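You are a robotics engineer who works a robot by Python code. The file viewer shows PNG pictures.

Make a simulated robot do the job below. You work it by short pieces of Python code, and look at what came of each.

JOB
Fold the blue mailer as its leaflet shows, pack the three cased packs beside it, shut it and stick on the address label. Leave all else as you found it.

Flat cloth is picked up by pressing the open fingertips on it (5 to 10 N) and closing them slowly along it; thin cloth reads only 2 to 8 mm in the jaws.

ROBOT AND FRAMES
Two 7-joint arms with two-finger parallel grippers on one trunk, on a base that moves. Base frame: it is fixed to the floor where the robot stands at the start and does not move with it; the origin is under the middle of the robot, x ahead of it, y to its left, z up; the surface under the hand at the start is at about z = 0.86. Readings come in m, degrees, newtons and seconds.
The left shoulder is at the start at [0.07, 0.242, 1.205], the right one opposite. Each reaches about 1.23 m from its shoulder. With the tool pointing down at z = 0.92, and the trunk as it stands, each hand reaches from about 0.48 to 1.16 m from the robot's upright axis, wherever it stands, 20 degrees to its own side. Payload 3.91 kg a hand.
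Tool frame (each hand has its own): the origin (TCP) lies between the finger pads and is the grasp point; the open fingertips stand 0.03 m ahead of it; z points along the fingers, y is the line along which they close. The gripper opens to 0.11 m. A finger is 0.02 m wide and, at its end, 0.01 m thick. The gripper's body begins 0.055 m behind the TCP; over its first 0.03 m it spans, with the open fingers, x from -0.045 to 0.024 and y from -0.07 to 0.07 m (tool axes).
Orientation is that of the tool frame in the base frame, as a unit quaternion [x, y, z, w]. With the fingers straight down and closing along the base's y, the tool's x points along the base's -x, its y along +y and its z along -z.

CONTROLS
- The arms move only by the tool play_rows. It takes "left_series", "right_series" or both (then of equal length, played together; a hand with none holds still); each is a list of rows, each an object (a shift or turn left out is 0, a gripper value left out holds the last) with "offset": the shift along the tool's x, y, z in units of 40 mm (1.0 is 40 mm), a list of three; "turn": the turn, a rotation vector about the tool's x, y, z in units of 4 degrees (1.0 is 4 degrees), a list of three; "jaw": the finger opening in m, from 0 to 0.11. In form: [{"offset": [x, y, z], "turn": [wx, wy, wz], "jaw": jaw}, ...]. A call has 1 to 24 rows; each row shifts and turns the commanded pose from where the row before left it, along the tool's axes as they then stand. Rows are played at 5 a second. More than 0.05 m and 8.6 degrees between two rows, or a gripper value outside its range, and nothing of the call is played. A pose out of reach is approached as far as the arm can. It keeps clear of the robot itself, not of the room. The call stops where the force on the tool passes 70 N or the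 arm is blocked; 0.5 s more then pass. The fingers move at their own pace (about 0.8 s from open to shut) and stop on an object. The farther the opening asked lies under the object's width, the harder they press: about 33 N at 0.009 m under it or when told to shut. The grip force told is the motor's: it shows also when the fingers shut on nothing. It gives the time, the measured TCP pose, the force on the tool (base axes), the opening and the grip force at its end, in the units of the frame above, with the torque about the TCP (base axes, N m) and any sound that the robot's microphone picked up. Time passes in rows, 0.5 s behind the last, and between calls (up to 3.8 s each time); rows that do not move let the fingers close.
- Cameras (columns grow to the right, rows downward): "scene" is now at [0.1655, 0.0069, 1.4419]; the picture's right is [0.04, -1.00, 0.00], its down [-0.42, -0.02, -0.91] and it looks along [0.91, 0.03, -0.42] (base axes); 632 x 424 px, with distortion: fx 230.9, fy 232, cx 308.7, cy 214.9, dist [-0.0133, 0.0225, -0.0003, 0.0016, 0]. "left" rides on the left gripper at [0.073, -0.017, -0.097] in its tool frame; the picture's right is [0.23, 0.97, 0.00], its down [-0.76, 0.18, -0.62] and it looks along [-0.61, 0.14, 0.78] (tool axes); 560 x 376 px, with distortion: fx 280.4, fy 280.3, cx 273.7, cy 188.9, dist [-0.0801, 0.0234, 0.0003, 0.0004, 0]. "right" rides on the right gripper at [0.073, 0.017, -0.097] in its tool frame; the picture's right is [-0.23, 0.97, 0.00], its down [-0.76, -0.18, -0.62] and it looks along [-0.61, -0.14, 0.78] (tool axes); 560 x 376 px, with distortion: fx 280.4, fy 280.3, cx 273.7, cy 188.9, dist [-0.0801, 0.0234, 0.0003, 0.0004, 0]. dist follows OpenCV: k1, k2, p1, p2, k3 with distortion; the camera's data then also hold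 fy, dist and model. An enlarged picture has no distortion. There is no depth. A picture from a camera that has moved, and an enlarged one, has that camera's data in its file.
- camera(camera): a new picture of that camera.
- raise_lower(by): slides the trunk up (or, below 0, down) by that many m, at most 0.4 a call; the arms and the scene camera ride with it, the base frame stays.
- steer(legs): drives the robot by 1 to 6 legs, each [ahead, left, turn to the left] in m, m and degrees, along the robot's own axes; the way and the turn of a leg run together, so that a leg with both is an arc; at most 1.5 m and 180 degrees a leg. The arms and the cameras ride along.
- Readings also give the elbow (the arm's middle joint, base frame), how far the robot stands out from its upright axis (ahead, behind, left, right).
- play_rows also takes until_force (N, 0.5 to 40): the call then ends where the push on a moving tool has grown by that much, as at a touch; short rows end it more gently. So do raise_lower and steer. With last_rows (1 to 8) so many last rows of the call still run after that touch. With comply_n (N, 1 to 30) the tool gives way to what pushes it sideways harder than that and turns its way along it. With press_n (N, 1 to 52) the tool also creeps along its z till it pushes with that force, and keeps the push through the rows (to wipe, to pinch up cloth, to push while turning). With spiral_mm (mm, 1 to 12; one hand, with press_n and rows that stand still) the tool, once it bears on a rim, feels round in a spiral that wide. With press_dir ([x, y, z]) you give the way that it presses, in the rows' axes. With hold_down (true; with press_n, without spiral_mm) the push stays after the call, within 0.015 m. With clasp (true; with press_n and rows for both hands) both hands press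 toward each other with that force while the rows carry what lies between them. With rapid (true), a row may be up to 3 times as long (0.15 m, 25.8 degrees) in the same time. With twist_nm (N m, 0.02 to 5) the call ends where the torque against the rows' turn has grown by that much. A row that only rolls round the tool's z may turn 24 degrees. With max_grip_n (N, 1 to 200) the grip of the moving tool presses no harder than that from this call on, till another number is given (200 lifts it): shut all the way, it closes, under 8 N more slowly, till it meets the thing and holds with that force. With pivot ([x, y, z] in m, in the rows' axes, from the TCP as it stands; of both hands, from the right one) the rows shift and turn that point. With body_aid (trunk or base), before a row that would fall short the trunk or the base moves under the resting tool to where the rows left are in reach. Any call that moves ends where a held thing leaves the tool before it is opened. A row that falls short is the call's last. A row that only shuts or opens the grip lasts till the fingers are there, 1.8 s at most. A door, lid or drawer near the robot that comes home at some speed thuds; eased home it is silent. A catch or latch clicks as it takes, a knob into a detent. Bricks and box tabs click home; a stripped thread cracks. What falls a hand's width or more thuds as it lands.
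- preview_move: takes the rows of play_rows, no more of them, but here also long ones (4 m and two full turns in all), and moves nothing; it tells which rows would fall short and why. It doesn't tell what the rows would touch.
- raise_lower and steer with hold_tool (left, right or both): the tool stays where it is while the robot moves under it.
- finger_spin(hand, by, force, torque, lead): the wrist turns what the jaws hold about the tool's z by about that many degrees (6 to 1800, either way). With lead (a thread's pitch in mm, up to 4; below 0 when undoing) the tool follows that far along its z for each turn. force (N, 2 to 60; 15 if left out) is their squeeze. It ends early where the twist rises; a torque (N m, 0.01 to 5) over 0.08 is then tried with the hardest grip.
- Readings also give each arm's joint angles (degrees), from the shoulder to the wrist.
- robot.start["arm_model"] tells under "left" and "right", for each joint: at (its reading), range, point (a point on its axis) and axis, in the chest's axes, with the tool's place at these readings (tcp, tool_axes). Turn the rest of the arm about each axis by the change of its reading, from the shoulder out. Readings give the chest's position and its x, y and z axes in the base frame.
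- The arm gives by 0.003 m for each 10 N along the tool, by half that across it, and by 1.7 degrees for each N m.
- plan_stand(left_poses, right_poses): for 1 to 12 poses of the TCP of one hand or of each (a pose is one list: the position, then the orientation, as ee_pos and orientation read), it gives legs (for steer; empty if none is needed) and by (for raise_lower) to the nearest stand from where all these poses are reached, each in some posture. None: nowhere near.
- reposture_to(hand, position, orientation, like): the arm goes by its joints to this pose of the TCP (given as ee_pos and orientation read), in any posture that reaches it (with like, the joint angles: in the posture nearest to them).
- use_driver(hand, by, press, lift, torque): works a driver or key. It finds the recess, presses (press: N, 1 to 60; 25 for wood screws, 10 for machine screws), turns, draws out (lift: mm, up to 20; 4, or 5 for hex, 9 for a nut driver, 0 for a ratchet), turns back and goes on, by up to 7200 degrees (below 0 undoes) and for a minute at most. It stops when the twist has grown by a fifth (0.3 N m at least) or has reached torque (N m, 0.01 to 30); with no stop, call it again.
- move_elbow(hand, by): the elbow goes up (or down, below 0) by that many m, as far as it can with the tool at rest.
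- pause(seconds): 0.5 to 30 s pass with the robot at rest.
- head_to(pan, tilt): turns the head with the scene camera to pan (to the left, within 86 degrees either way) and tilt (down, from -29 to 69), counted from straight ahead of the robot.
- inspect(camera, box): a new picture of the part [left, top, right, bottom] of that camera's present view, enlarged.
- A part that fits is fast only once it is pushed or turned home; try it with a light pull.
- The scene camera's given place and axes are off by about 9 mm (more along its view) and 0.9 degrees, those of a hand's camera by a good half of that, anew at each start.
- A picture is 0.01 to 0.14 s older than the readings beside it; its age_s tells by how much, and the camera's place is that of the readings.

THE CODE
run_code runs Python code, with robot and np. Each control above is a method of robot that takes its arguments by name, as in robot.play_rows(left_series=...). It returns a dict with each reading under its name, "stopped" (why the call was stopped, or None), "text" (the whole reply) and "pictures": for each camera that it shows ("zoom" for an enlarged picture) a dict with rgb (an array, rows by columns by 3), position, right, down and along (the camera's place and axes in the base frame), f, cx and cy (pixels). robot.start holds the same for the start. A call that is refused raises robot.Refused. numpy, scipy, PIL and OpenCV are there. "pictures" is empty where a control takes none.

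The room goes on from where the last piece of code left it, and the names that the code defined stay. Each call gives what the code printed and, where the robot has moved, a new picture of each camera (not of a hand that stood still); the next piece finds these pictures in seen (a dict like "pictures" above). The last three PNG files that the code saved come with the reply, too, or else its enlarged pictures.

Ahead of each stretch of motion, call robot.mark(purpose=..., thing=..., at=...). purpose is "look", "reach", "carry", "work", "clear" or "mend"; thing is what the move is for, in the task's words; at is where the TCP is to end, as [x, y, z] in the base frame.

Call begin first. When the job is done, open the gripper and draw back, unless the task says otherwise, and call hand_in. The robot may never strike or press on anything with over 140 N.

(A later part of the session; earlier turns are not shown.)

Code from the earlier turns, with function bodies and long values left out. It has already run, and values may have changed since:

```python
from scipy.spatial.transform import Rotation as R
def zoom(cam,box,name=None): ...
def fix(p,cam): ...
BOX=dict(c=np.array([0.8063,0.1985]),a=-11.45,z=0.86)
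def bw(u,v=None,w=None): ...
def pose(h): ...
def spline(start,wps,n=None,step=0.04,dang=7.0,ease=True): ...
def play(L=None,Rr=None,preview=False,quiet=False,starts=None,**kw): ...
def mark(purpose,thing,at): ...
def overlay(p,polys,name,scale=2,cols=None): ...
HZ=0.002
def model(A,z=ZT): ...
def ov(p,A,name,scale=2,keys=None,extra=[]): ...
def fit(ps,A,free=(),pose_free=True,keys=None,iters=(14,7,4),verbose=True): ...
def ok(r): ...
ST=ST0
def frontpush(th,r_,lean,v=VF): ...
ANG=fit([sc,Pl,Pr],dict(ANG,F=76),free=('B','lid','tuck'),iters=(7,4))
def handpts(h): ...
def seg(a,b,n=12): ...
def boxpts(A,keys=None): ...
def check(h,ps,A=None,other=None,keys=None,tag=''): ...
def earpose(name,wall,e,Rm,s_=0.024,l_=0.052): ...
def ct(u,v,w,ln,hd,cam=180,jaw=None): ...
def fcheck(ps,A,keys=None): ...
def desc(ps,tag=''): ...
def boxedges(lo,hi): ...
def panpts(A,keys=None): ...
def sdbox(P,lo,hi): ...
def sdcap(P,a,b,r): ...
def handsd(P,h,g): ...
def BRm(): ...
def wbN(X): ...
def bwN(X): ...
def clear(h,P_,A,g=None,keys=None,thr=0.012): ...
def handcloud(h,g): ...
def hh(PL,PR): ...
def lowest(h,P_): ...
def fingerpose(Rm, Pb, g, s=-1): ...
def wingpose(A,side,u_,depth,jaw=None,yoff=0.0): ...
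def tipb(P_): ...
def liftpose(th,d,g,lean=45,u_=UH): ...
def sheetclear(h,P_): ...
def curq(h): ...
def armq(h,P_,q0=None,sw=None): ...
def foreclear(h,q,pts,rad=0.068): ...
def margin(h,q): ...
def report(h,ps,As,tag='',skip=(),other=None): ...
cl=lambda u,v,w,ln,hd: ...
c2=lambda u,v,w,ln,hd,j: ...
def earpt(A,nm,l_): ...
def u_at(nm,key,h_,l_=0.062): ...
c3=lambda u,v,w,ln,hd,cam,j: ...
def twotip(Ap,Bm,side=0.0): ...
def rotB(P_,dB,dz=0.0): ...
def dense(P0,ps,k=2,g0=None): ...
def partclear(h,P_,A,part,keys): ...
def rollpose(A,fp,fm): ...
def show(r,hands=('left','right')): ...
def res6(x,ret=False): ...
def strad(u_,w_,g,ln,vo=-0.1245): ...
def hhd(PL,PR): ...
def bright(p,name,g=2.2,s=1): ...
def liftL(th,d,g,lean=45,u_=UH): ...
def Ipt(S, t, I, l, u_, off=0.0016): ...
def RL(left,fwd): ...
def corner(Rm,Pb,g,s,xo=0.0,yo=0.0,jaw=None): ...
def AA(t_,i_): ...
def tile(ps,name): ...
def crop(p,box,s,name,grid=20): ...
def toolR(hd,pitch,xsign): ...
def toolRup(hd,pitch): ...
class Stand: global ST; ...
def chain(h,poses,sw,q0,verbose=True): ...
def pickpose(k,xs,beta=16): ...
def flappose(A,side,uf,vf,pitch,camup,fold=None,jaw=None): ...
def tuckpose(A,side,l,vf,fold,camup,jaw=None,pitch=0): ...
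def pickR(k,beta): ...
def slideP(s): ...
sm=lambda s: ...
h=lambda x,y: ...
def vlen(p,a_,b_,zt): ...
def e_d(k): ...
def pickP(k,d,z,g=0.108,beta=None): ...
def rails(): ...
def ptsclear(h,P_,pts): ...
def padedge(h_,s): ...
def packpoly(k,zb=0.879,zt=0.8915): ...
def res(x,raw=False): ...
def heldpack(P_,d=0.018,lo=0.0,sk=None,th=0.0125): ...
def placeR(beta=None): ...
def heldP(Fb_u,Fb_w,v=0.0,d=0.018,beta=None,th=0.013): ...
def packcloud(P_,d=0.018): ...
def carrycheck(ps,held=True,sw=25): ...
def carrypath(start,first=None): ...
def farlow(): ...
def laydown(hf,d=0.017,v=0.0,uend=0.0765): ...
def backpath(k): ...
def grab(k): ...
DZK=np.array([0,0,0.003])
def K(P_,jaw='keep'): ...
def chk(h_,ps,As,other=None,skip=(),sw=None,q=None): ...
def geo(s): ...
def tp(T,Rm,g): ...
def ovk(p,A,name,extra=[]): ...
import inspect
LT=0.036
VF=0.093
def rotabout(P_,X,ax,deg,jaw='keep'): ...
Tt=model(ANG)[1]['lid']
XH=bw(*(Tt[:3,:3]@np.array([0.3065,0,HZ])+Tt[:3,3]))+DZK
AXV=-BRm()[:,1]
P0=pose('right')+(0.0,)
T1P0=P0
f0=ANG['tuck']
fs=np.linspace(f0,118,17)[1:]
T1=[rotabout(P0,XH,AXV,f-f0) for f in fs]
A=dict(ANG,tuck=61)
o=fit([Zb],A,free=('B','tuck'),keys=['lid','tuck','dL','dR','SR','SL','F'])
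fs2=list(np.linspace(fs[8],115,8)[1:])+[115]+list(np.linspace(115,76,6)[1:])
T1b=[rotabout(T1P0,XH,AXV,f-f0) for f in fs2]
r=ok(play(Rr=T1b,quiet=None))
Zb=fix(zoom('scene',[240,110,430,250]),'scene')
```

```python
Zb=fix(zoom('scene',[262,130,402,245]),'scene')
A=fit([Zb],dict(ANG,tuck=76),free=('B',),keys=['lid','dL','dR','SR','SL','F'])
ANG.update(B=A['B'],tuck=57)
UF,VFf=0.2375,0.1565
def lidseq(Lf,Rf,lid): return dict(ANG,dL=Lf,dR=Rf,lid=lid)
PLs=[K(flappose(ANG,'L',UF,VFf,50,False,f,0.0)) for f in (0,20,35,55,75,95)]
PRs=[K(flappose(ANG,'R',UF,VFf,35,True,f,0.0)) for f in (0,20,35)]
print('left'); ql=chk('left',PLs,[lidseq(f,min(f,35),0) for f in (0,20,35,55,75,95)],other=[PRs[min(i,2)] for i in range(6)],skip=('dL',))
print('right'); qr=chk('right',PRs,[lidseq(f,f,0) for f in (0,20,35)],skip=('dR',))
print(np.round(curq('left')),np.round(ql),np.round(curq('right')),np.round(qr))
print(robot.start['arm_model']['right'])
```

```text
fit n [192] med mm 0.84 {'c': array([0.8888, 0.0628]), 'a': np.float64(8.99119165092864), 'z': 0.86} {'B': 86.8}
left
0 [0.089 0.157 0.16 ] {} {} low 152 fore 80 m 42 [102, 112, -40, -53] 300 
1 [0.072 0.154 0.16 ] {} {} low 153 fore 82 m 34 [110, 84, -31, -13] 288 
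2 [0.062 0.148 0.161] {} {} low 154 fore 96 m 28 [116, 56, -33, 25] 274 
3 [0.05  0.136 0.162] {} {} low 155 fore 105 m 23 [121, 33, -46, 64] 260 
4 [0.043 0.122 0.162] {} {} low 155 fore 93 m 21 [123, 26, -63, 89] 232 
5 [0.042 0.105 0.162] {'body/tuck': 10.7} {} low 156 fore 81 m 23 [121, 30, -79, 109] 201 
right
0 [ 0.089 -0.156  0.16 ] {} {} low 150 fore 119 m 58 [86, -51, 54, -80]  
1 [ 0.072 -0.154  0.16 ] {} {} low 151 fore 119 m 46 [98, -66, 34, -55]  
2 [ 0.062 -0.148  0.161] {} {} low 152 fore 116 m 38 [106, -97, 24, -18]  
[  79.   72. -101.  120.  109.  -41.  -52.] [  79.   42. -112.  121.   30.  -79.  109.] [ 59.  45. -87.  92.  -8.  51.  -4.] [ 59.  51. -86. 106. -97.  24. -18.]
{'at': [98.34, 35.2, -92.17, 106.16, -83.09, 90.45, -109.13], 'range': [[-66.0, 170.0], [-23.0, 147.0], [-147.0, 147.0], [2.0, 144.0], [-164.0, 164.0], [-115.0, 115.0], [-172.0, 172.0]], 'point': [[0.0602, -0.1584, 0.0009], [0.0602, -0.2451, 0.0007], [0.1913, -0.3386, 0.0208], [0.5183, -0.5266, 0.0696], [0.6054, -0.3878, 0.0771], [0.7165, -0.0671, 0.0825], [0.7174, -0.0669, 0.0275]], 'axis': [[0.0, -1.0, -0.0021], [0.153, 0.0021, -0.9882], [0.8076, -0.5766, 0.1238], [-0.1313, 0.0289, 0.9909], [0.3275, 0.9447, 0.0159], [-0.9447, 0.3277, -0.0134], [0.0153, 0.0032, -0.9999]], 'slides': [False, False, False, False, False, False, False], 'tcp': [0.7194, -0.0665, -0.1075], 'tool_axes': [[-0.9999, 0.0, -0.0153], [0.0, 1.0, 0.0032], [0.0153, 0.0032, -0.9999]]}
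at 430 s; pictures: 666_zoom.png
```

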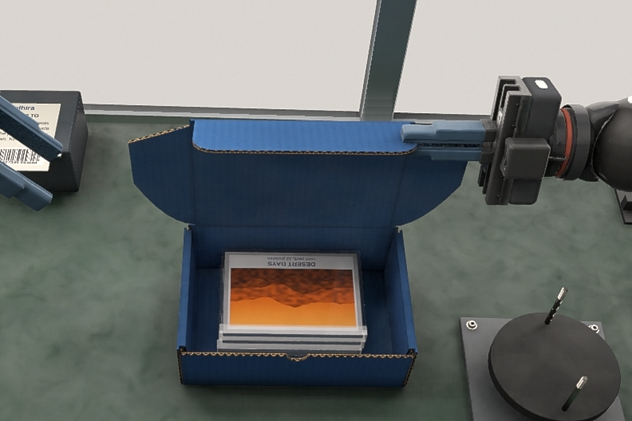

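```python
def back(P_,d,jaw='keep'): return (P_[0]-d*P_[1][:,2],P_[1],(P_[2] if len(P_)>2 else None) if jaw=='keep' else jaw)
def slerp(Ra,Rb,t): return Ra@R.from_rotvec(R.from_matrix(Ra.T@Rb).as_rotvec()*t).as_matrix()
PR0=pose('right'); PL0=pose('left')
preR=back(K(flappose(ANG,'R',UF,VFf,35,True,0,0.04)),0.042)
preL=back(K(flappose(ANG,'L',UF,VFf,50,False,0,0.04)),0.05)
print(tipb(PR0),tipb(preR),tipb(PL0),tipb(preL),np.degrees(R.from_matrix(PR0[1].T@preR[1]).magnitude()),np.degrees(R.from_matrix(PL0[1].T@preL[1]).magnitude()))
w1=back(PR0+(0.04,),0.03)
Rm2=slerp(PR0[1],preR[1],0.35); w2=tp((0.068,-0.175,0.235),Rm2,0.04)
Rm3=slerp(PR0[1],preR[1],0.75); w3=tp((0.083,-0.202,0.205),Rm3,0.04)
pR=[(PR0[0],PR0[1],0.04)]+spline(PR0,[w1,w2,w3,preR],step=0.025,dang=8.2)
pL=spline(PL0,[preL],n=len(pR)-1); pL=[(PL0[0],PL0[1],0.04)]+pL
print(len(pR),len(pL))
q=chk('right',pR,[ANG]*len(pR)); q=chk('left',pL[::3]+[pL[-1]],[ANG]*len(pR))
```

```text
[ 0.053 -0.093  0.242] [ 0.09  -0.191  0.187] [-0.006  0.228  0.245] [0.091 0.189 0.201] 110.30170112130375 3.947836865892447
17 17
0 [ 0.053 -0.093  0.239] {'f-/tuck': 0.4} {} low 166 fore 84 m 54 [90, -8, 51, -3]  
1 [ 0.053 -0.108  0.239] {'f-/tuck': 3.3} {} low 166 fore 90 m 54 [90, -9, 53, -3]  
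2 [ 0.053 -0.128  0.239] {} {} low 171 fore 101 m 55 [89, -10, 55, -4]  
3 [ 0.055 -0.142  0.238] {} {} low 182 fore 117 m 56 [87, -13, 59, -10]  
4 [ 0.059 -0.154  0.238] {} {} low 187 fore 134 m 54 [86, -16, 61, -15]  
5 [ 0.063 -0.164  0.237] {} {} low 186 fore 149 m 51 [84, -19, 64, -21]  
6 [ 0.067 -0.172  0.236] {'f+/dR': 11.4} {} low 185 fore 159 m 50 [83, -22, 65, -27]  
7 [ 0.07  -0.179  0.234] {} {} low 184 fore 167 m 48 [83, -25, 67, -32]  
8 [ 0.073 -0.186  0.23 ] {} {} low 183 fore 173 m 48 [82, -28, 67, -39]  
9 [ 0.076 -0.192  0.224] {} {} low 181 fore 178 m 47 [82, -31, 68, -45]  
10 [ 0.079 -0.197  0.217] {} {} low 180 fore 181 m 48 [81, -34, 67, -51]  
11 [ 0.082 -0.201  0.21 ] {} {} low 180 fore 182 m 49 [82, -37, 66, -57]  
12 [ 0.083 -0.202  0.204] {} {} low 182 fore 181 m 50 [82, -40, 65, -63]  
13 [ 0.085 -0.201  0.198] {} {} low 179 fore 177 m 52 [83, -43, 63, -69]  
14 [ 0.087 -0.198  0.191] {} {} low 176 fore 171 m 55 [85, -46, 60, -74]  
15 [ 0.089 -0.193  0.186] {} {} low 174 fore 164 m 57 [86, -48, 58, -78]  
16 [ 0.09  -0.191  0.184] {} {} low 173 fore 160 m 58 [86, -50, 57, -81]  
0 [-0.006  0.228  0.242] {} {} low 235 fore 109 m 26 [118, 110, -41, -54]  
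1 [0.011 0.221 0.235] {} {} low 227 fore 106 m 28 [116, 111, -41, -54]  
2 [0.031 0.213 0.226] {} {} low 218 fore 103 m 31 [113, 111, -42, -54]  
3 [0.05  0.205 0.217] {} {} low 209 fore 102 m 34 [110, 112, -42, -54]  
4 [0.07  0.197 0.207] {} {} low 199 fore 101 m 37 [107, 113, -43, -54]  
5 [0.088 0.19  0.199] {} {} low 191 fore 101 m 40 [104, 114, -43, -55]  
6 [0.091 0.189 0.198] {} {} low 189 fore 101 m 41 [103, 114, -43, -55]
at 430 s; pictures: none, as the robot has not moved
```

```python
w1=back(PR0+(0.052,),0.03)
w2=tp((0.066,-0.180,0.237),Rm2,0.052); w3=tp((0.083,-0.204,0.206),Rm3,0.04)
pR=[(PR0[0],PR0[1],0.052)]+spline(PR0,[w1,w2,w3,preR],step=0.025,dang=8.2)
pL=spline(PL0,[preL],n=len(pR)-1); pL=[(PL0[0],PL0[1],0.04)]+pL
mark('reach','side flaps of the lid',preR[0])
r=ok(play(L=pL,Rr=pR))
Zb=fix(zoom('scene',[262,130,402,245]),'scene')
A=fit([Zb],ANG,free=('B','tuck'),keys=['lid','dL','dR','SR','SL','F'])
ov(Zb,ANG,'zb.png')
```

```text
t 434.9 stopped: None
  left TCP(box) [0.0905 0.2051 0.2261] z [-0.0386 -0.6433 -0.7646] F(box) [-0.6 -0.4  0.7] gap 0.0401 grip 0.0 q [77.3, 61.1, -100.0, 105.6, 112.5, -42.9, -53.2] elb [0.5737, 0.7188, 1.4031]
  right TCP(box) [ 0.0883 -0.2158  0.2013] z [-0.029   0.8168 -0.5762] F(box) [-0.1  0.1  0.8] gap 0.0399 grip 0.0 q [61.7, 46.9, -80.4, 88.5, -53.5, 57.6, -78.3] elb [0.6459, -0.591, 1.2943]
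  > left joints allow a turn about the tool's z of: [120.0, -250.0]
  > right joints allow a turn about the tool's z of: [290.0, -100.0]
  > stops so far: 2, the hardest at 138 N
fit n [170] med mm 1.11 {'c': array([0.8886, 0.063 ]), 'a': np.float64(9.205628956045288), 'z': 0.86} {'B': 85.7, 'tuck': 57.0}
at 435 s; pictures: scene, right, left, zb.png
```

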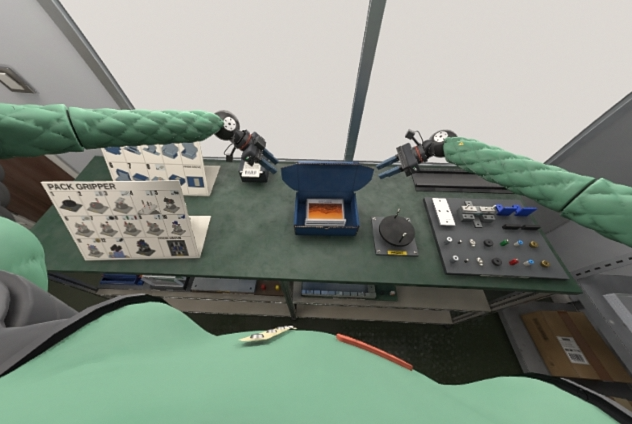

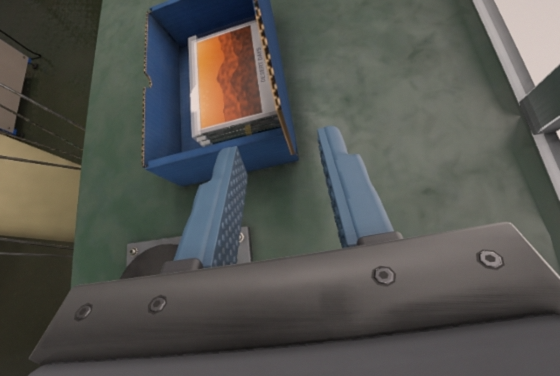

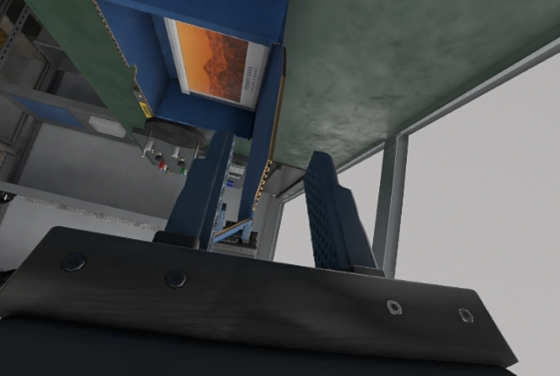

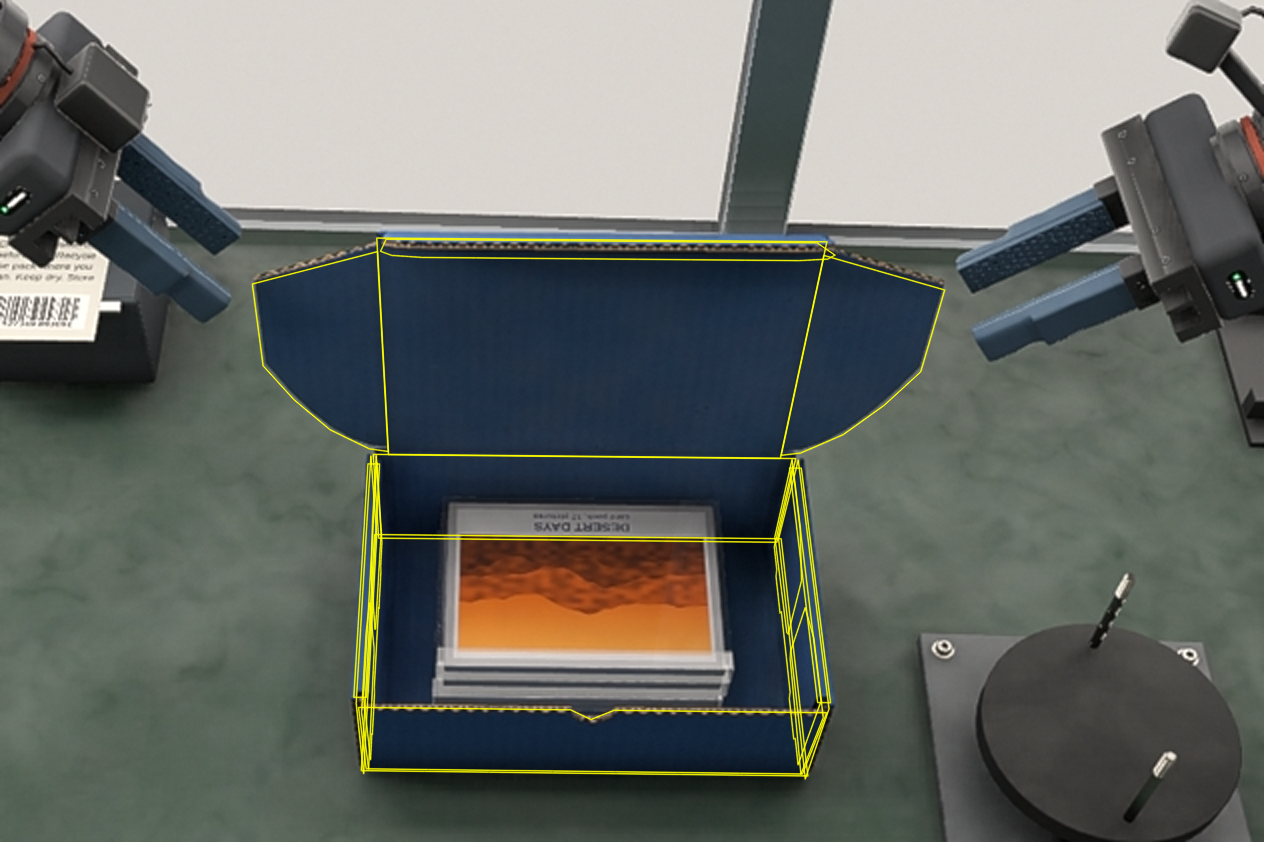

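```python
ANG.update(B=85.7,tuck=50)
Rc=fix(seen['right'],'right'); Lc=fix(seen['left'],'left')
ovk(Rc,ANG,'r0.png'); ovk(Lc,ANG,'l0.png')
```

```text
at 435 s; pictures: r0.png, l0.png
```

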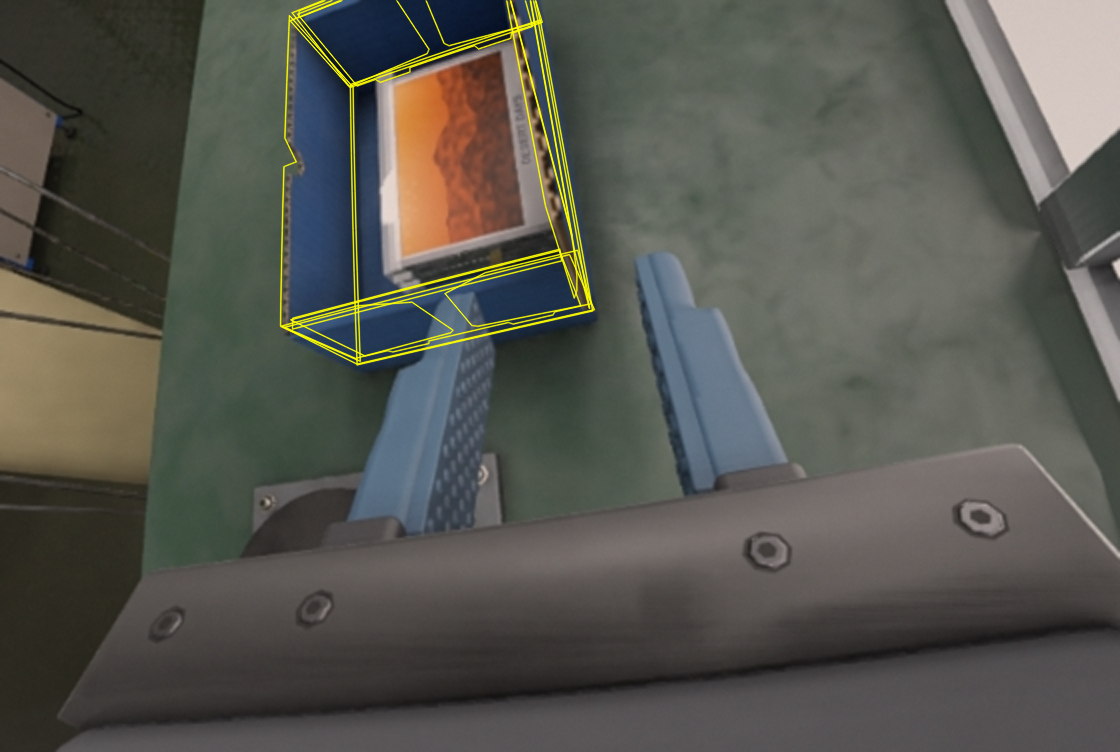

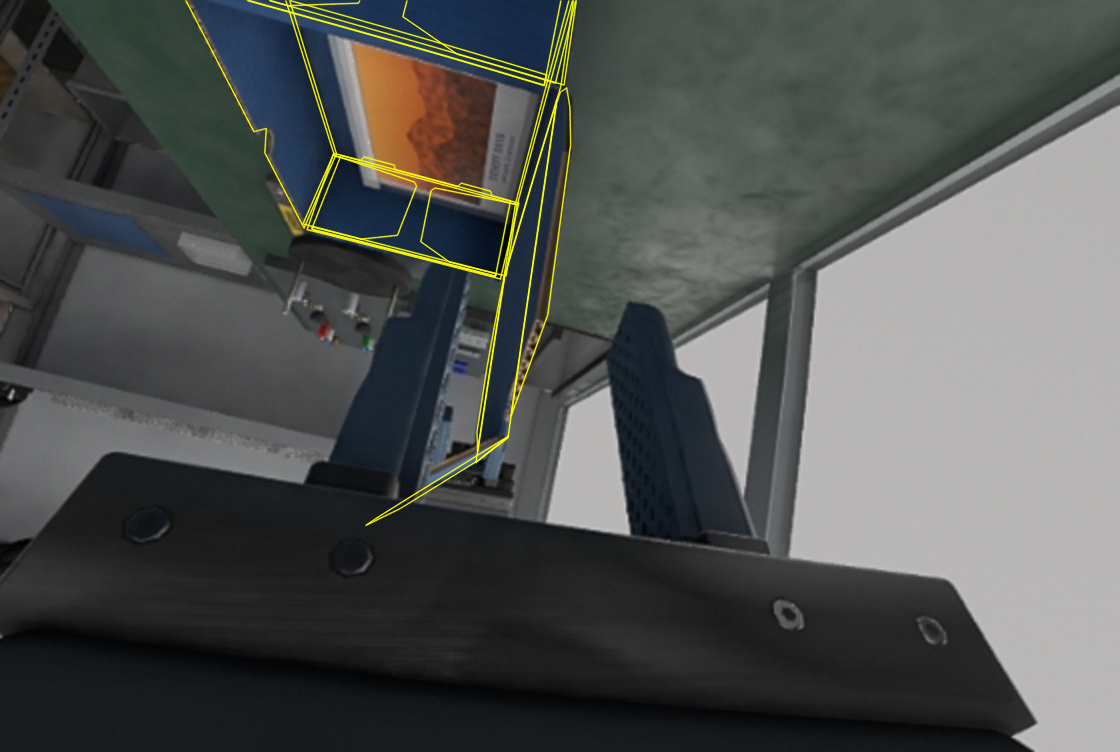

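```python
def AA(alpha,dL,dR,tuck=None):
    A=dict(ANG,dL=dL,dR=dR,lid=180-ANG['B']-alpha)
    if tuck is not None: A['tuck']=tuck
    return A
a0=180-ANG['B']
als=[a0,80,70,60,52,48,44,40]
for pit in (50,60):
    print('left pitch',pit)
    ps=[K(flappose(ANG,'L',UF,VFf,pit,False,f,0.0)) for f in (0,35,65)]+[K(flappose(AA(a,95,97),'L',UF,VFf,pit,False,95,0.0)) for a in als]
    q=chk('left',ps,[AA(a0,f,f) for f in (0,35,65)]+[AA(a,95,97) for a in als],skip=('dL',))
```

```text
left pitch 50
0 [0.092 0.157 0.159] {} {} low 152 fore 80 m 43 [101, 112, -42, -53]  
1 [0.065 0.148 0.161] {} {} low 154 fore 95 m 28 [116, 58, -33, 23]  
2 [0.049 0.129 0.163] {} {} low 156 fore 99 m 22 [122, 30, -54, 76]  
3 [0.045 0.105 0.163] {} {} low 157 fore 83 m 23 [121, 32, -79, 108]  
4 [0.024 0.105 0.15 ] {} {} low 142 fore 82 m 20 [124, 12, -87, 116]  
5 [0.012 0.105 0.138] {} {} low 106 fore 81 m 21 [123, -2, -93, 120]  
6 [0.002 0.105 0.125] {} {} low 65 fore 78 m 16 [121, -14, -99, 123]  
7 [-0.004  0.105  0.113] {} {} low 32 fore 74 m 12 [118, -23, -103, 124]  
8 [-0.007  0.105  0.106] {} {} low 16 fore 72 m 10 [117, -28, -105, 125]  
9 [-0.009  0.105  0.1  ] {'body/F': 10.8} {} low 0 fore 69 m 8 [114, -32, -107, 125]  
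10 [-0.01   0.105  0.093] {'f+/F': 5.4, 'f-/F': 6.4, 'body/F': 5.2, 'f+/eFL': 7.6, 'body/eFL': 9.7, 'f+/SL': 6.2, 'f+/tL': 5.0, 'f-/tL': 11.1, 'f+/IL': 5.1, 'f-/IL': 11.1} {} low -17 fore 65 m 6 [112, -37, -109, 125]  
left pitch 60
0 [0.092 0.156 0.159] {} {} low 153 fore 106 m 42 [102, 101, -48, -42]  
1 [0.065 0.148 0.161] {} {} low 156 fore 102 m 30 [114, 66, -43, 20]  
2 [0.049 0.129 0.163] {} {} low 157 fore 83 m 24 [120, 46, -57, 68]  
3 [0.045 0.105 0.163] {'body/tuck': -2.0} {} low 158 fore 67 m 25 [119, 44, -75, 102]  
4 [0.024 0.105 0.15 ] {'body/tuck': -2.0} {} low 143 fore 66 m 21 [123, 24, -81, 112]  
5 [0.012 0.105 0.138] {'body/tuck': -2.0} {} low 130 fore 66 m 20 [124, 10, -87, 118]  
6 [0.002 0.105 0.125] {'body/tuck': -2.0} {} low 93 fore 65 m 21 [123, -3, -93, 121]  
7 [-0.004  0.105  0.113] {'body/tuck': -2.0} {} low 58 fore 64 m 18 [121, -13, -97, 124]  
8 [-0.007  0.105  0.106] {'body/tuck': -2.0} {} low 41 fore 63 m 15 [120, -18, -100, 124]  
9 [-0.009  0.105  0.1  ] {'body/tuck': -2.0} {} low 25 fore 61 m 13 [118, -23, -102, 125]  
10 [-0.01   0.105  0.093] {'body/tuck': -2.0, 'f+/eFL': 11.8, 'f+/SL': 8.9, 'f+/tL': 6.4, 'f-/tL': 11.3, 'f+/IL': 6.5, 'f-/IL': 11.3} {} low 8 fore 60 m 11 [116, -27, -104, 126]
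at 435 s; pictures: none, as the robot has not moved
```

```python
def flappt(A,side,r_,d_,outer=True):
    s=1 if side=='L' else -1; T=model(A)[1]['d'+side]
    return bw(T[:3,:3]@np.array([0.1525+r_,s*(0.1095+d_),0.002-(0.0016 if outer else 0)])+T[:3,3])+DZK
def rpush(A,Rm,g,r_=0.0768,d_=0.0413):
    # lower corner of the outer pad's tip edge on the flap's outer face
    X=flappt(A,'R',r_,d_)
    return (X-Rm@np.array([-0.01,SO*g/2,0.03]),Rm,g)
P35=K(flappose(ANG,'R',UF,VFf,35,True,35,0.0032))
SO=1 if (P35[1][:,1]@BRm()[:,0])>0 else -1
print('outer finger',SO, np.round((rpush(AA(a0,35,35),P35[1],0.0032)[0]-P35[0])*1000,1))
for g in (0.045,0.06):
  for follow in (0.0,0.25):
    print('g',g,'follow',follow)
    As=[AA(a0,f,f) for f in (35,55,75,97)]+[AA(a,95,97) for a in (80,70,60,52,48)]
    ps=[rpush(A,R.from_rotvec(AXV*np.radians(follow*(A['lid']-0))).as_matrix()@P35[1],g) for A in As]
    q=chk('right',ps,As,sw=None)
```

```text
outer finger 1 [ 5.  10.3 -0.5]
g 0.045 follow 0.0
0 [ 0.054 -0.127  0.162] {'f+/dR': -0.1} {} low 152 fore 110 m 36 [108, -102, 27, -13]  
1 [ 0.044 -0.117  0.163] {'f+/dR': -2.8} {} low 153 fore 111 m 35 [109, -106, 27, -9]  
2 [ 0.037 -0.104  0.163] {'f+/dR': -4.9} {} low 153 fore 114 m 34 [110, -109, 27, -5]  
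3 [ 0.035 -0.088  0.164] {'f+/dR': -5.2} {} low 153 fore 112 m 33 [111, -112, 26, -1]  
4 [ 0.017 -0.088  0.152] {'f+/dR': -5.0} {} low 142 fore 96 m 32 [112, -116, 26, 1]  
5 [ 0.006 -0.088  0.142] {'f+/dR': -6.3, 'f-/dR': 8.5} {} low 132 fore 88 m 31 [113, -117, 25, 1]  
6 [-0.003 -0.088  0.13 ] {'f+/dR': -5.8, 'f-/dR': 4.2} {} low 119 fore 85 m 31 [113, -119, 25, 2]  
7 [-0.009 -0.088  0.119] {'body/tuck': 9.6, 'f+/dR': -5.7, 'f-/dR': 1.5} {} low 109 fore 83 m 31 [113, -120, 24, 2]  
8 [-0.011 -0.088  0.113] {'body/tuck': 4.7, 'f+/dR': -6.1, 'f-/dR': 0.5} {} low 103 fore 77 m 32 [112, -121, 24, 2]  
g 0.045 follow 0.25
0 [ 0.054 -0.127  0.162] {'f+/dR': -0.1} {} low 152 fore 110 m 36 [108, -102, 27, -13]  
1 [ 0.044 -0.117  0.163] {'f+/dR': -2.8} {} low 153 fore 111 m 35 [109, -106, 27, -9]  
2 [ 0.037 -0.104  0.163] {'f+/dR': -4.9} {} low 153 fore 114 m 34 [110, -109, 27, -5]  
3 [ 0.035 -0.088  0.164] {'f+/dR': -5.2} {} low 153 fore 112 m 33 [111, -112, 26, -1]  
4 [ 0.016 -0.088  0.151] {'f+/dR': -5.6} {} low 143 fore 99 m 31 [113, -121, 24, 3]  
5 [ 0.005 -0.088  0.14 ] {'f+/dR': -5.1, 'f-/dR': 11.7} {} low 131 fore 92 m 31 [113, -128, 22, 6]  
6 [-0.005 -0.088  0.128] {'f+/dR': -6.0, 'f-/dR': 7.9} {} low 117 fore 74 m 29 [114, -135, 20, 9]  
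7 [-0.011 -0.088  0.116] {'f+/dR': -6.1, 'f-/dR': 5.2} {} low 104 fore 58 m 23 [114, -141, 18, 13]  
8 [-0.013 -0.088  0.11 ] {'f+/dR': -5.8, 'f-/dR': 4.1} {} low 98 fore 50 m 19 [113, -145, 17, 14]  
g 0.06 follow 0.0
0 [ 0.048 -0.122  0.163] {'f+/dR': -0.1} {} low 152 fore 111 m 36 [108, -104, 27, -11]  
1 [ 0.037 -0.113  0.163] {'f+/dR': -2.8} {} low 153 fore 112 m 34 [110, -107, 27, -7]  
2 [ 0.031 -0.1    0.164] {'f+/dR': -4.9} {} low 153 fore 115 m 33 [111, -111, 26, -3]  
3 [ 0.029 -0.084  0.164] {'f+/dR': -5.2} {} low 153 fore 113 m 33 [111, -114, 26, 1]  
4 [ 0.011 -0.084  0.153] {'f+/dR': -5.0} {} low 142 fore 96 m 31 [113, -117, 26, 2]  
5 [-0.    -0.084  0.142] {'f+/dR': -6.3} {} low 132 fore 88 m 31 [113, -119, 25, 3]  
6 [-0.01  -0.084  0.13 ] {'f+/dR': -5.8} {} low 119 fore 83 m 30 [114, -121, 25, 4]  
7 [-0.015 -0.084  0.12 ] {'body/tuck': 9.6, 'f+/dR': -5.7} {} low 109 fore 82 m 31 [113, -122, 24, 4]  
8 [-0.017 -0.084  0.114] {'body/tuck': 4.7, 'f+/dR': -6.1} {} low 103 fore 77 m 31 [113, -123, 24, 4]  
g 0.06 follow 0.25
0 [ 0.048 -0.122  0.163] {'f+/dR': -0.1} {} low 152 fore 111 m 36 [108, -104, 27, -11]  
1 [ 0.037 -0.113  0.163] {'f+/dR': -2.8} {} low 153 fore 112 m 34 [110, -107, 27, -7]  
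2 [ 0.031 -0.1    0.164] {'f+/dR': -4.9} {} low 153 fore 115 m 33 [111, -111, 26, -3]  
3 [ 0.029 -0.084  0.164] {'f+/dR': -5.2} {} low 153 fore 113 m 33 [111, -114, 26, 1]  
4 [ 0.01  -0.084  0.152] {'f+/dR': -5.6} {} low 143 fore 99 m 31 [113, -123, 24, 5]  
5 [-0.001 -0.084  0.14 ] {'f+/dR': -5.1} {} low 130 fore 92 m 30 [114, -130, 22, 8]  
6 [-0.011 -0.084  0.127] {'f+/dR': -6.0} {} low 116 fore 74 m 26 [114, -138, 20, 12]  
7 [-0.017 -0.084  0.116] {'f+/dR': -6.1} {} low 103 fore 59 m 20 [114, -144, 18, 15]  
8 [-0.019 -0.084  0.109] {'f+/dR': -5.8} {} low 96 fore 51 m 17 [114, -147, 17, 17]
at 435 s; pictures: none, as the robot has not moved
```

```python
def rpush(A,Rm,g,r_=0.0932,d_=0.0413):
    X=flappt(A,'R',r_,d_)
    return (X-Rm@np.array([0.01,SO*g/2,0.03]),Rm,g)
print(np.round((rpush(AA(a0,35,35),P35[1],0.0032)[0]-P35[0])*1000,1))
for g in (0.04,0.055):
  for follow in (0.0,0.15):
    print('g',g,'follow',follow)
    As=[AA(a0,f,f) for f in (35,55,75,97)]+[AA(a,95,97) for a in (80,70,60,52,48)]
    ps=[rpush(A,R.from_rotvec(AXV*np.radians(follow*(A['lid']-0))).as_matrix()@P35[1],g) for A in As]
    q=chk('right',ps,As,sw=None)
```

```text
[-0. -0.  0.]
g 0.04 follow 0.0
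0 [ 0.05  -0.137  0.163] {'f+/dR': -0.1} {} low 152 fore 119 m 36 [108, -101, 27, -14]  
1 [ 0.039 -0.128  0.163] {'f+/dR': 0.0} {} low 153 fore 121 m 35 [109, -104, 27, -11]  
2 [ 0.033 -0.115  0.164] {'f+/dR': 0.1} {} low 154 fore 123 m 33 [111, -108, 27, -7]  
3 [ 0.031 -0.099  0.164] {'f+/dR': 0.1} {} low 154 fore 123 m 33 [111, -111, 26, -3]  
4 [ 0.008 -0.099  0.153] {'f+/dR': 0.1} {} low 142 fore 110 m 31 [113, -115, 26, -1]  
5 [-0.006 -0.099  0.141] {'f+/dR': 0.1, 'f-/dR': 10.5} {} low 131 fore 103 m 30 [114, -117, 25, 0]  
6 [-0.017 -0.099  0.128] {'f+/dR': 0.1, 'f-/dR': 6.8} {} low 118 fore 88 m 30 [114, -119, 25, 1]  
7 [-0.025 -0.099  0.116] {'f+/dR': 0.1, 'f-/dR': 5.6} {} low 106 fore 75 m 30 [114, -120, 24, 1]  
8 [-0.028 -0.099  0.11 ] {'f+/dR': 0.1, 'f-/dR': 5.2} {} low 99 fore 68 m 30 [114, -121, 24, 1]  
g 0.04 follow 0.15
0 [ 0.05  -0.137  0.163] {'f+/dR': -0.1} {} low 152 fore 119 m 36 [108, -101, 27, -14]  
1 [ 0.039 -0.128  0.163] {'f+/dR': 0.0} {} low 153 fore 121 m 35 [109, -104, 27, -11]  
2 [ 0.033 -0.115  0.164] {'f+/dR': 0.1} {} low 154 fore 123 m 33 [111, -108, 27, -7]  
3 [ 0.031 -0.099  0.164] {'f+/dR': 0.1} {} low 154 fore 123 m 33 [111, -111, 26, -3]  
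4 [ 0.008 -0.099  0.152] {'f+/dR': 0.1} {} low 142 fore 111 m 31 [113, -118, 25, 0]  
5 [-0.005 -0.099  0.14 ] {'f+/dR': 0.1} {} low 131 fore 94 m 30 [114, -123, 23, 2]  
6 [-0.017 -0.099  0.126] {'f+/dR': 0.1, 'f-/dR': 8.4} {} low 117 fore 76 m 29 [115, -128, 22, 4]  
7 [-0.024 -0.099  0.114] {'f+/dR': 0.1, 'f-/dR': 6.5} {} low 104 fore 61 m 30 [114, -131, 20, 6]  
8 [-0.027 -0.099  0.107] {'f+/dR': 0.1, 'f-/dR': 6.0} {} low 97 fore 53 m 30 [114, -133, 19, 6]  
g 0.055 follow 0.0
0 [ 0.043 -0.133  0.163] {'f+/dR': -0.1} {} low 152 fore 120 m 35 [109, -103, 27, -13]  
1 [ 0.033 -0.123  0.164] {'f+/dR': 0.0} {} low 153 fore 121 m 34 [110, -106, 27, -9]  
2 [ 0.026 -0.111  0.164] {'f+/dR': 0.1} {} low 154 fore 125 m 33 [111, -109, 27, -5]  
3 [ 0.025 -0.095  0.164] {'f+/dR': 0.1} {} low 154 fore 124 m 32 [112, -113, 26, -1]  
4 [ 0.002 -0.095  0.153] {'f+/dR': 0.1} {} low 142 fore 109 m 30 [114, -116, 26, 1]  
5 [-0.012 -0.095  0.142] {'f+/dR': 0.1} {} low 131 fore 102 m 29 [115, -119, 26, 2]  
6 [-0.023 -0.095  0.128] {'f+/dR': 0.1} {} low 118 fore 88 m 29 [115, -121, 25, 3]  
7 [-0.031 -0.095  0.116] {'f+/dR': 0.1} {} low 106 fore 75 m 29 [115, -122, 24, 3]  
8 [-0.034 -0.095  0.11 ] {'f+/dR': 0.1} {} low 99 fore 69 m 29 [115, -123, 24, 3]  
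g 0.055 follow 0.15
0 [ 0.043 -0.133  0.163] {'f+/dR': -0.1} {} low 152 fore 120 m 35 [109, -103, 27, -13]  
1 [ 0.033 -0.123  0.164] {'f+/dR': 0.0} {} low 153 fore 121 m 34 [110, -106, 27, -9]  
2 [ 0.026 -0.111  0.164] {'f+/dR': 0.1} {} low 154 fore 125 m 33 [111, -109, 27, -5]  
3 [ 0.025 -0.095  0.164] {'f+/dR': 0.1} {} low 154 fore 124 m 32 [112, -113, 26, -1]  
4 [ 0.002 -0.095  0.152] {'f+/dR': 0.1} {} low 142 fore 111 m 30 [114, -120, 25, 2]  
5 [-0.011 -0.095  0.14 ] {'f+/dR': 0.1} {} low 131 fore 94 m 29 [115, -125, 23, 4]  
6 [-0.023 -0.095  0.126] {'f+/dR': 0.1} {} low 117 fore 76 m 29 [115, -130, 22, 6]  
7 [-0.03  -0.095  0.114] {'f+/dR': 0.1} {} low 104 fore 61 m 29 [115, -134, 20, 8]  
8 [-0.033 -0.095  0.107] {'f+/dR': 0.1} {} low 97 fore 54 m 28 [115, -136, 20, 9]
at 435 s; pictures: none, as the robot has not moved
```

```python
for FH in (42,48):
    PH=K(flappose(ANG,'R',UF,VFf,35,True,FH,0.0032))
    As=[AA(a0,f,f) for f in (0,20,FH)]+[AA(a0,f,f) for f in (FH,70,97)]+[AA(a,95,97) for a in (70,52,48)]
    ps=[K(flappose(ANG,'R',UF,VFf,35,True,f,0.0032)) for f in (0,20,FH)]+[rpush(A,PH[1],0.055) for A in As[3:]]
    oth=[K(flappose(A,'L',UF,VFf,50,False,min(A['dL'],95),0.0)) for A in As]
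    print(FH); q=chk('right',ps,As,other=oth)
```

```text
42
0 [ 0.092 -0.156  0.159] {'f+/dR': -0.1, 'f-/dR': 0.1} {} low 150 fore 119 m 58 [86, -53, 56, -78] 300 
1 [ 0.076 -0.154  0.161] {'f+/dR': -0.1, 'f-/dR': 0.1} {} low 151 fore 119 m 46 [98, -69, 37, -53] 288 
2 [ 0.06  -0.144  0.162] {'f+/dR': -0.1, 'f-/dR': 0.1} {} low 153 fore 119 m 35 [109, -116, 27, 3] 265 
3 [ 0.041 -0.127  0.163] {'f+/dR': -0.1} {} low 153 fore 121 m 32 [112, -122, 27, 10] 234 
4 [ 0.029 -0.111  0.164] {'f+/dR': 0.1} {} low 154 fore 122 m 31 [113, -127, 27, 15] 182 
5 [ 0.026 -0.092  0.164] {'f+/dR': 0.1} {} low 154 fore 123 m 30 [114, -131, 28, 20] 116 
6 [-0.01  -0.092  0.142] {'f+/dR': 0.1} {} low 131 fore 97 m 27 [117, -137, 27, 23] 111 
7 [-0.029 -0.092  0.116] {'f+/dR': 0.1} {} low 106 fore 80 m 22 [117, -142, 26, 25] 111 
8 [-0.033 -0.092  0.11 ] {'f+/dR': 0.1} {} low 100 fore 74 m 22 [117, -142, 26, 26] 111 
48
0 [ 0.092 -0.156  0.159] {'f+/dR': -0.1, 'f-/dR': 0.1} {} low 150 fore 119 m 58 [86, -53, 56, -78] 300 
1 [ 0.076 -0.154  0.161] {'f+/dR': -0.1, 'f-/dR': 0.1} {} low 151 fore 119 m 46 [98, -69, 37, -53] 288 
2 [ 0.057 -0.141  0.162] {'f+/dR': -0.1, 'f-/dR': 0.1} {} low 153 fore 119 m 32 [111, -132, 28, 22] 251 
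3 [ 0.039 -0.122  0.163] {'f+/dR': -0.1} {} low 153 fore 121 m 27 [114, -137, 29, 28] 220 
4 [ 0.031 -0.109  0.164] {'f+/dR': 0.1} {} low 154 fore 122 m 23 [115, -141, 30, 31] 178 
5 [ 0.028 -0.089  0.164] {'f+/dR': 0.1} {} low 154 fore 122 m 20 [116, -144, 31, 35] 113 
6 [-0.009 -0.089  0.142] {'f+/dR': 0.1} {} low 131 fore 93 m 14 [118, -150, 31, 39] 109 
7 [-0.028 -0.089  0.116] {'f+/dR': 0.1} {} low 106 fore 82 m 9 [118, -155, 30, 41] 108 
8 [-0.031 -0.089  0.11 ] {'body/tuck': 10.4, 'f+/dR': 0.1} {} low 100 fore 81 m 8 [118, -156, 30, 42] 108
at 435 s; pictures: none, as the robot has not moved
```

```python
inL=K(flappose(ANG,'L',UF,VFf,50,False,0,0.024)); inR=K(flappose(ANG,'R',UF,VFf,35,True,0,0.024))
pL=spline(pose('left'),[inL],n=4)+[(inL[0],inL[1],0.0)]; pR=spline(pose('right'),[inR],n=4)+[(inR[0],inR[1],0.0)]
mark('reach','side flaps of the lid',inR[0])
r=ok(play(L=pL,Rr=pR)); print(r['left_moment'],r['right_moment'])
Zb=fix(zoom('scene',[262,130,402,245]),'scene'); ov(Zb,ANG,'zb.png')
```

```text
t 436.6 stopped: None
  left TCP(box) [0.0936 0.1761 0.1844] z [-0.0573 -0.643  -0.7637] F(box) [-0.4 -0.7  0. ] gap 0.0022 grip 32.8 q [74.2, 57.0, -100.5, 102.3, 111.9, -40.7, -52.5] elb [0.6007, 0.6941, 1.3849]
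  right TCP(box) [ 0.0941 -0.181   0.1814] z [-0.0458  0.819  -0.5719] F(box) [-0.3 -1.7  1.9] gap 0.0021 grip 33.1 q [60.7, 43.5, -81.2, 86.7, -54.3, 56.6, -77.1] elb [0.6601, -0.5677, 1.2777]
  > left joints allow a turn about the tool's z of: [120.0, -260.0]
  > right joints allow a turn about the tool's z of: [290.0, -100.0]
  > stops so far: 2, the hardest at 138 N
[-0.07, 0.03, -0.01] [0.01, 0.12, 0.1]
at 437 s; pictures: scene, right, left, zb.png
```

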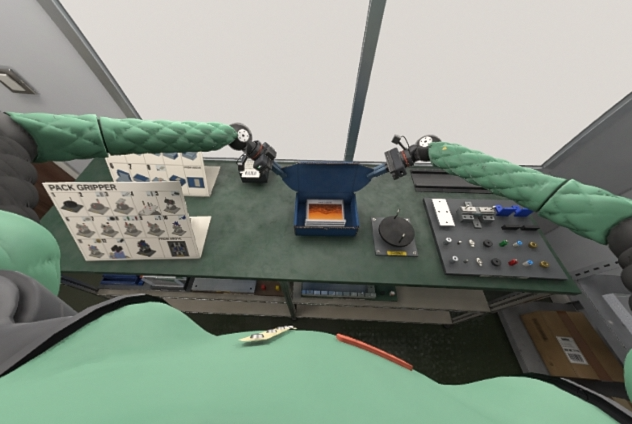

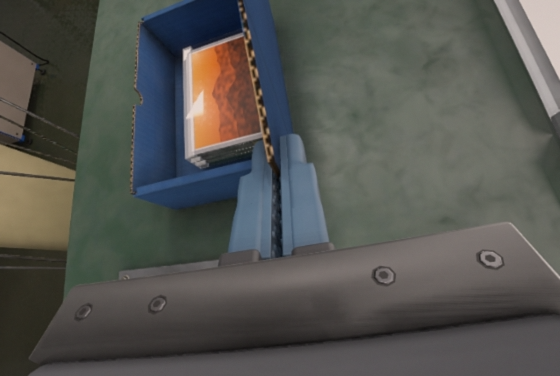

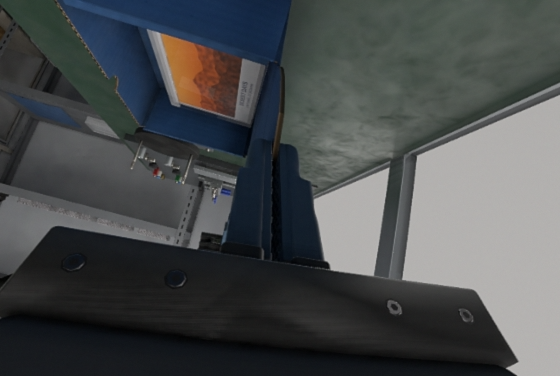

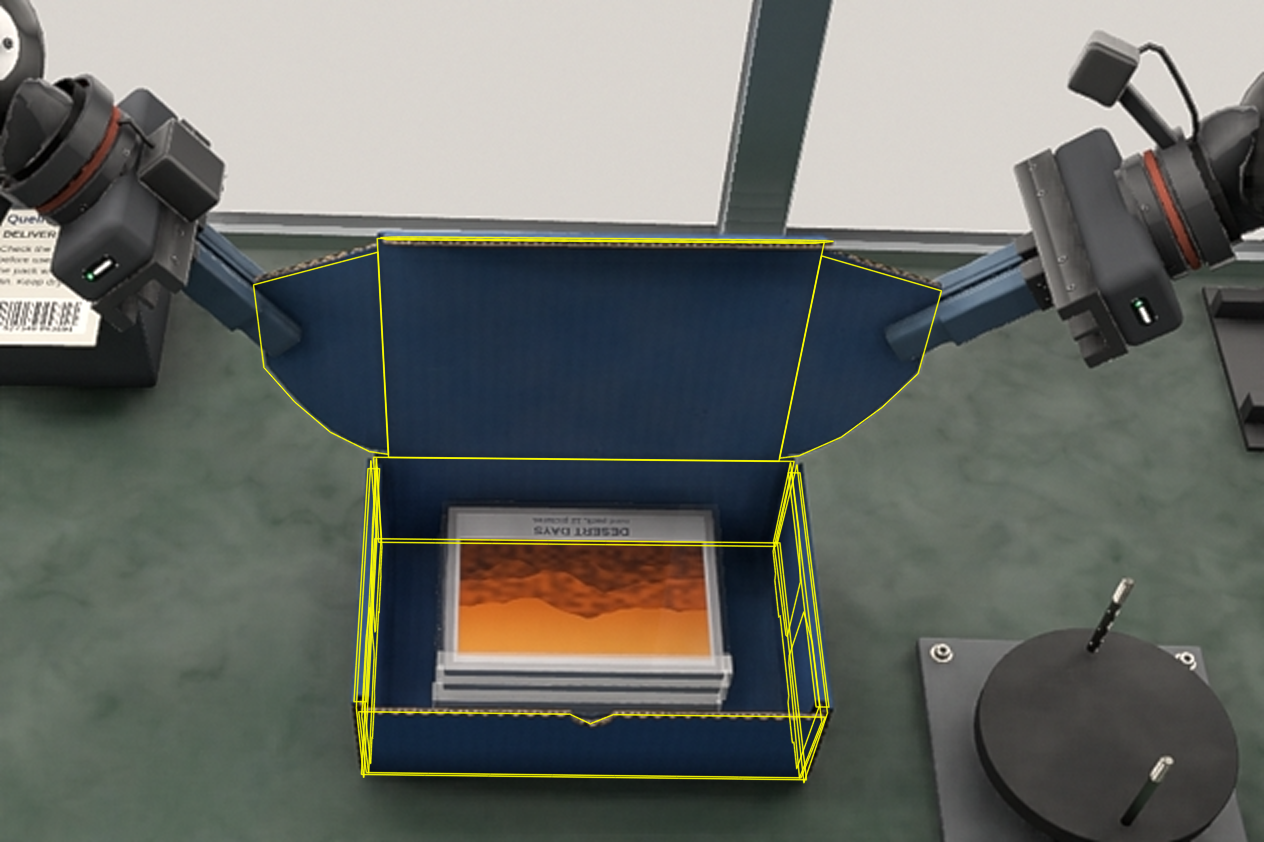

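```python
def fingerpolys(h_,dz=True):
    p,Rm=pose(h_); g=ST[h_+'_finger_gap']; out=[]
    if dz: p=p-DZK
    for s in (1,-1):
        for y in (g/2,g/2+0.0095):
            out.append(np.array([p+Rm@np.array([x,s*y,z]) for x,z in ((-0.01,0),(-0.01,0.03),(0.01,0.03),(0.01,0))]))
    return out
ZL=fix(zoom('scene',[268,152,312,192]),'scene'); ZR=fix(zoom('scene',[346,152,390,192]),'scene')
m,_=model(ANG)
for Z,n in ((ZL,'zl.png'),(ZR,'zr.png')):
    overlay(Z,[bw(m[k]) for k in ('dL','dR','lid')]+fingerpolys('left')+fingerpolys('right'),n)
```

```text
at 437 s; pictures: zl.png, zr.png
```

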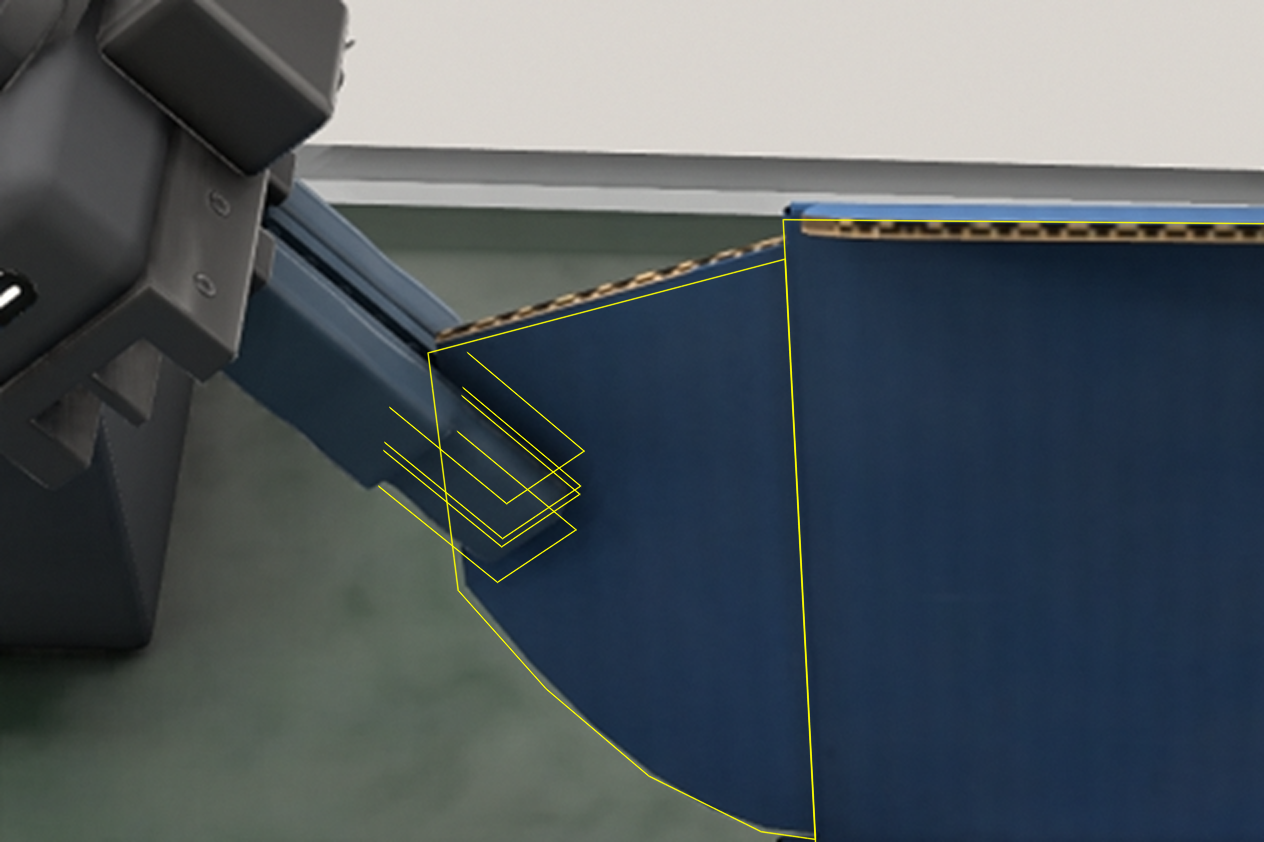

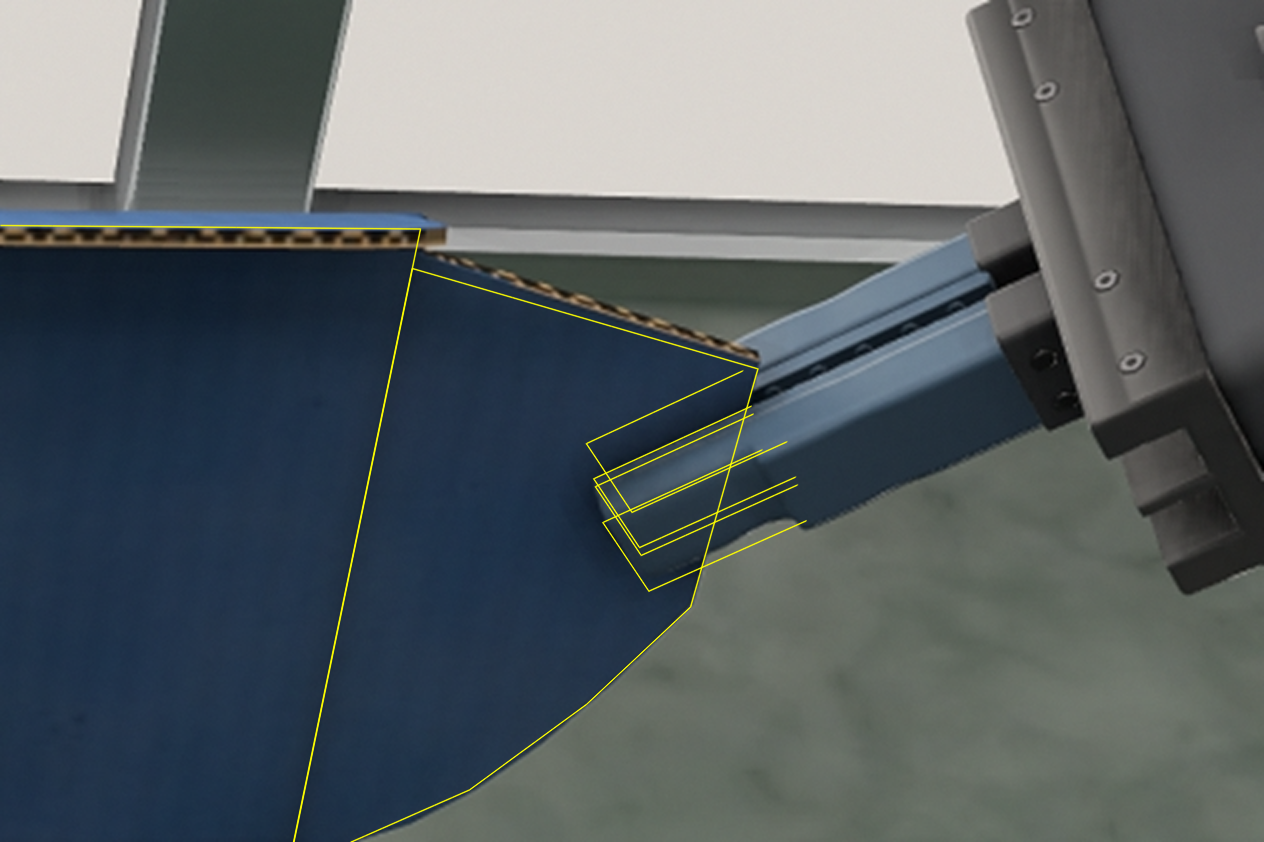

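```python
def flapaxis(A,side):
    s=1 if side=='L' else -1; T=model(A)[1]['lid']
    return bw(T[:3,:3]@np.array([0.2375,s*0.1095,HZ])+T[:3,3])+DZK, BRm()@T[:3,:3]@np.array([s,0,0.])
GL0=pose('left')+(0.0,); GR0=pose('right')+(0.0,)
XL,aL=flapaxis(ANG,'L'); XR,aR=flapaxis(ANG,'R')
fs=[3.5,9.5,16,22.5,29,34.5,38.5,40]
pL=[rotabout(GL0,XL,aL,f) for f in fs]; pR=[rotabout(GR0,XR,aR,f) for f in fs]
print(tipb(pL[-1]),tipb(pR[-1]))
mark('work','side flaps of the lid',pR[-1][0])
r=ok(play(L=pL,Rr=pR)); print(r['left_moment'],r['right_moment'])
Zb=fix(zoom('scene',[262,130,402,245]),'scene'); ov(Zb,dict(ANG,dL=40,dR=40),'zb.png')
```

```text
[0.061 0.146 0.164] [ 0.062 -0.146  0.167]
t 438.8 stopped: None
  left TCP(box) [0.0528 0.1602 0.1879] z [ 0.3555 -0.4948 -0.7929] F(box) [ 0.1 -1.7 -0.3] gap 0.0022 grip 33.3 q [74.7, 59.3, -104.4, 118.2, 49.2, -35.5, 36.1] elb [0.5865, 0.7122, 1.3882]
  right TCP(box) [ 0.0476 -0.1662  0.185 ] z [ 0.4806  0.6307 -0.6093] F(box) [0.9 0.2 1.8] gap 0.0021 grip 32.8 q [70.3, 51.6, -100.4, 108.8, -112.3, 17.3, 5.6] elb [0.6335, -0.6184, 1.3507]
  > left joints allow a turn about the tool's z of: [250.0, -210.0]
  > right joints allow a turn about the tool's z of: [220.0, -240.0]
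  > stops so far: 2, the hardest at 138 N
[-0.23, -0.32, -0.11] [-0.27, 0.05, 0.15]
at 439 s; pictures: scene, right, left, zb.png
```

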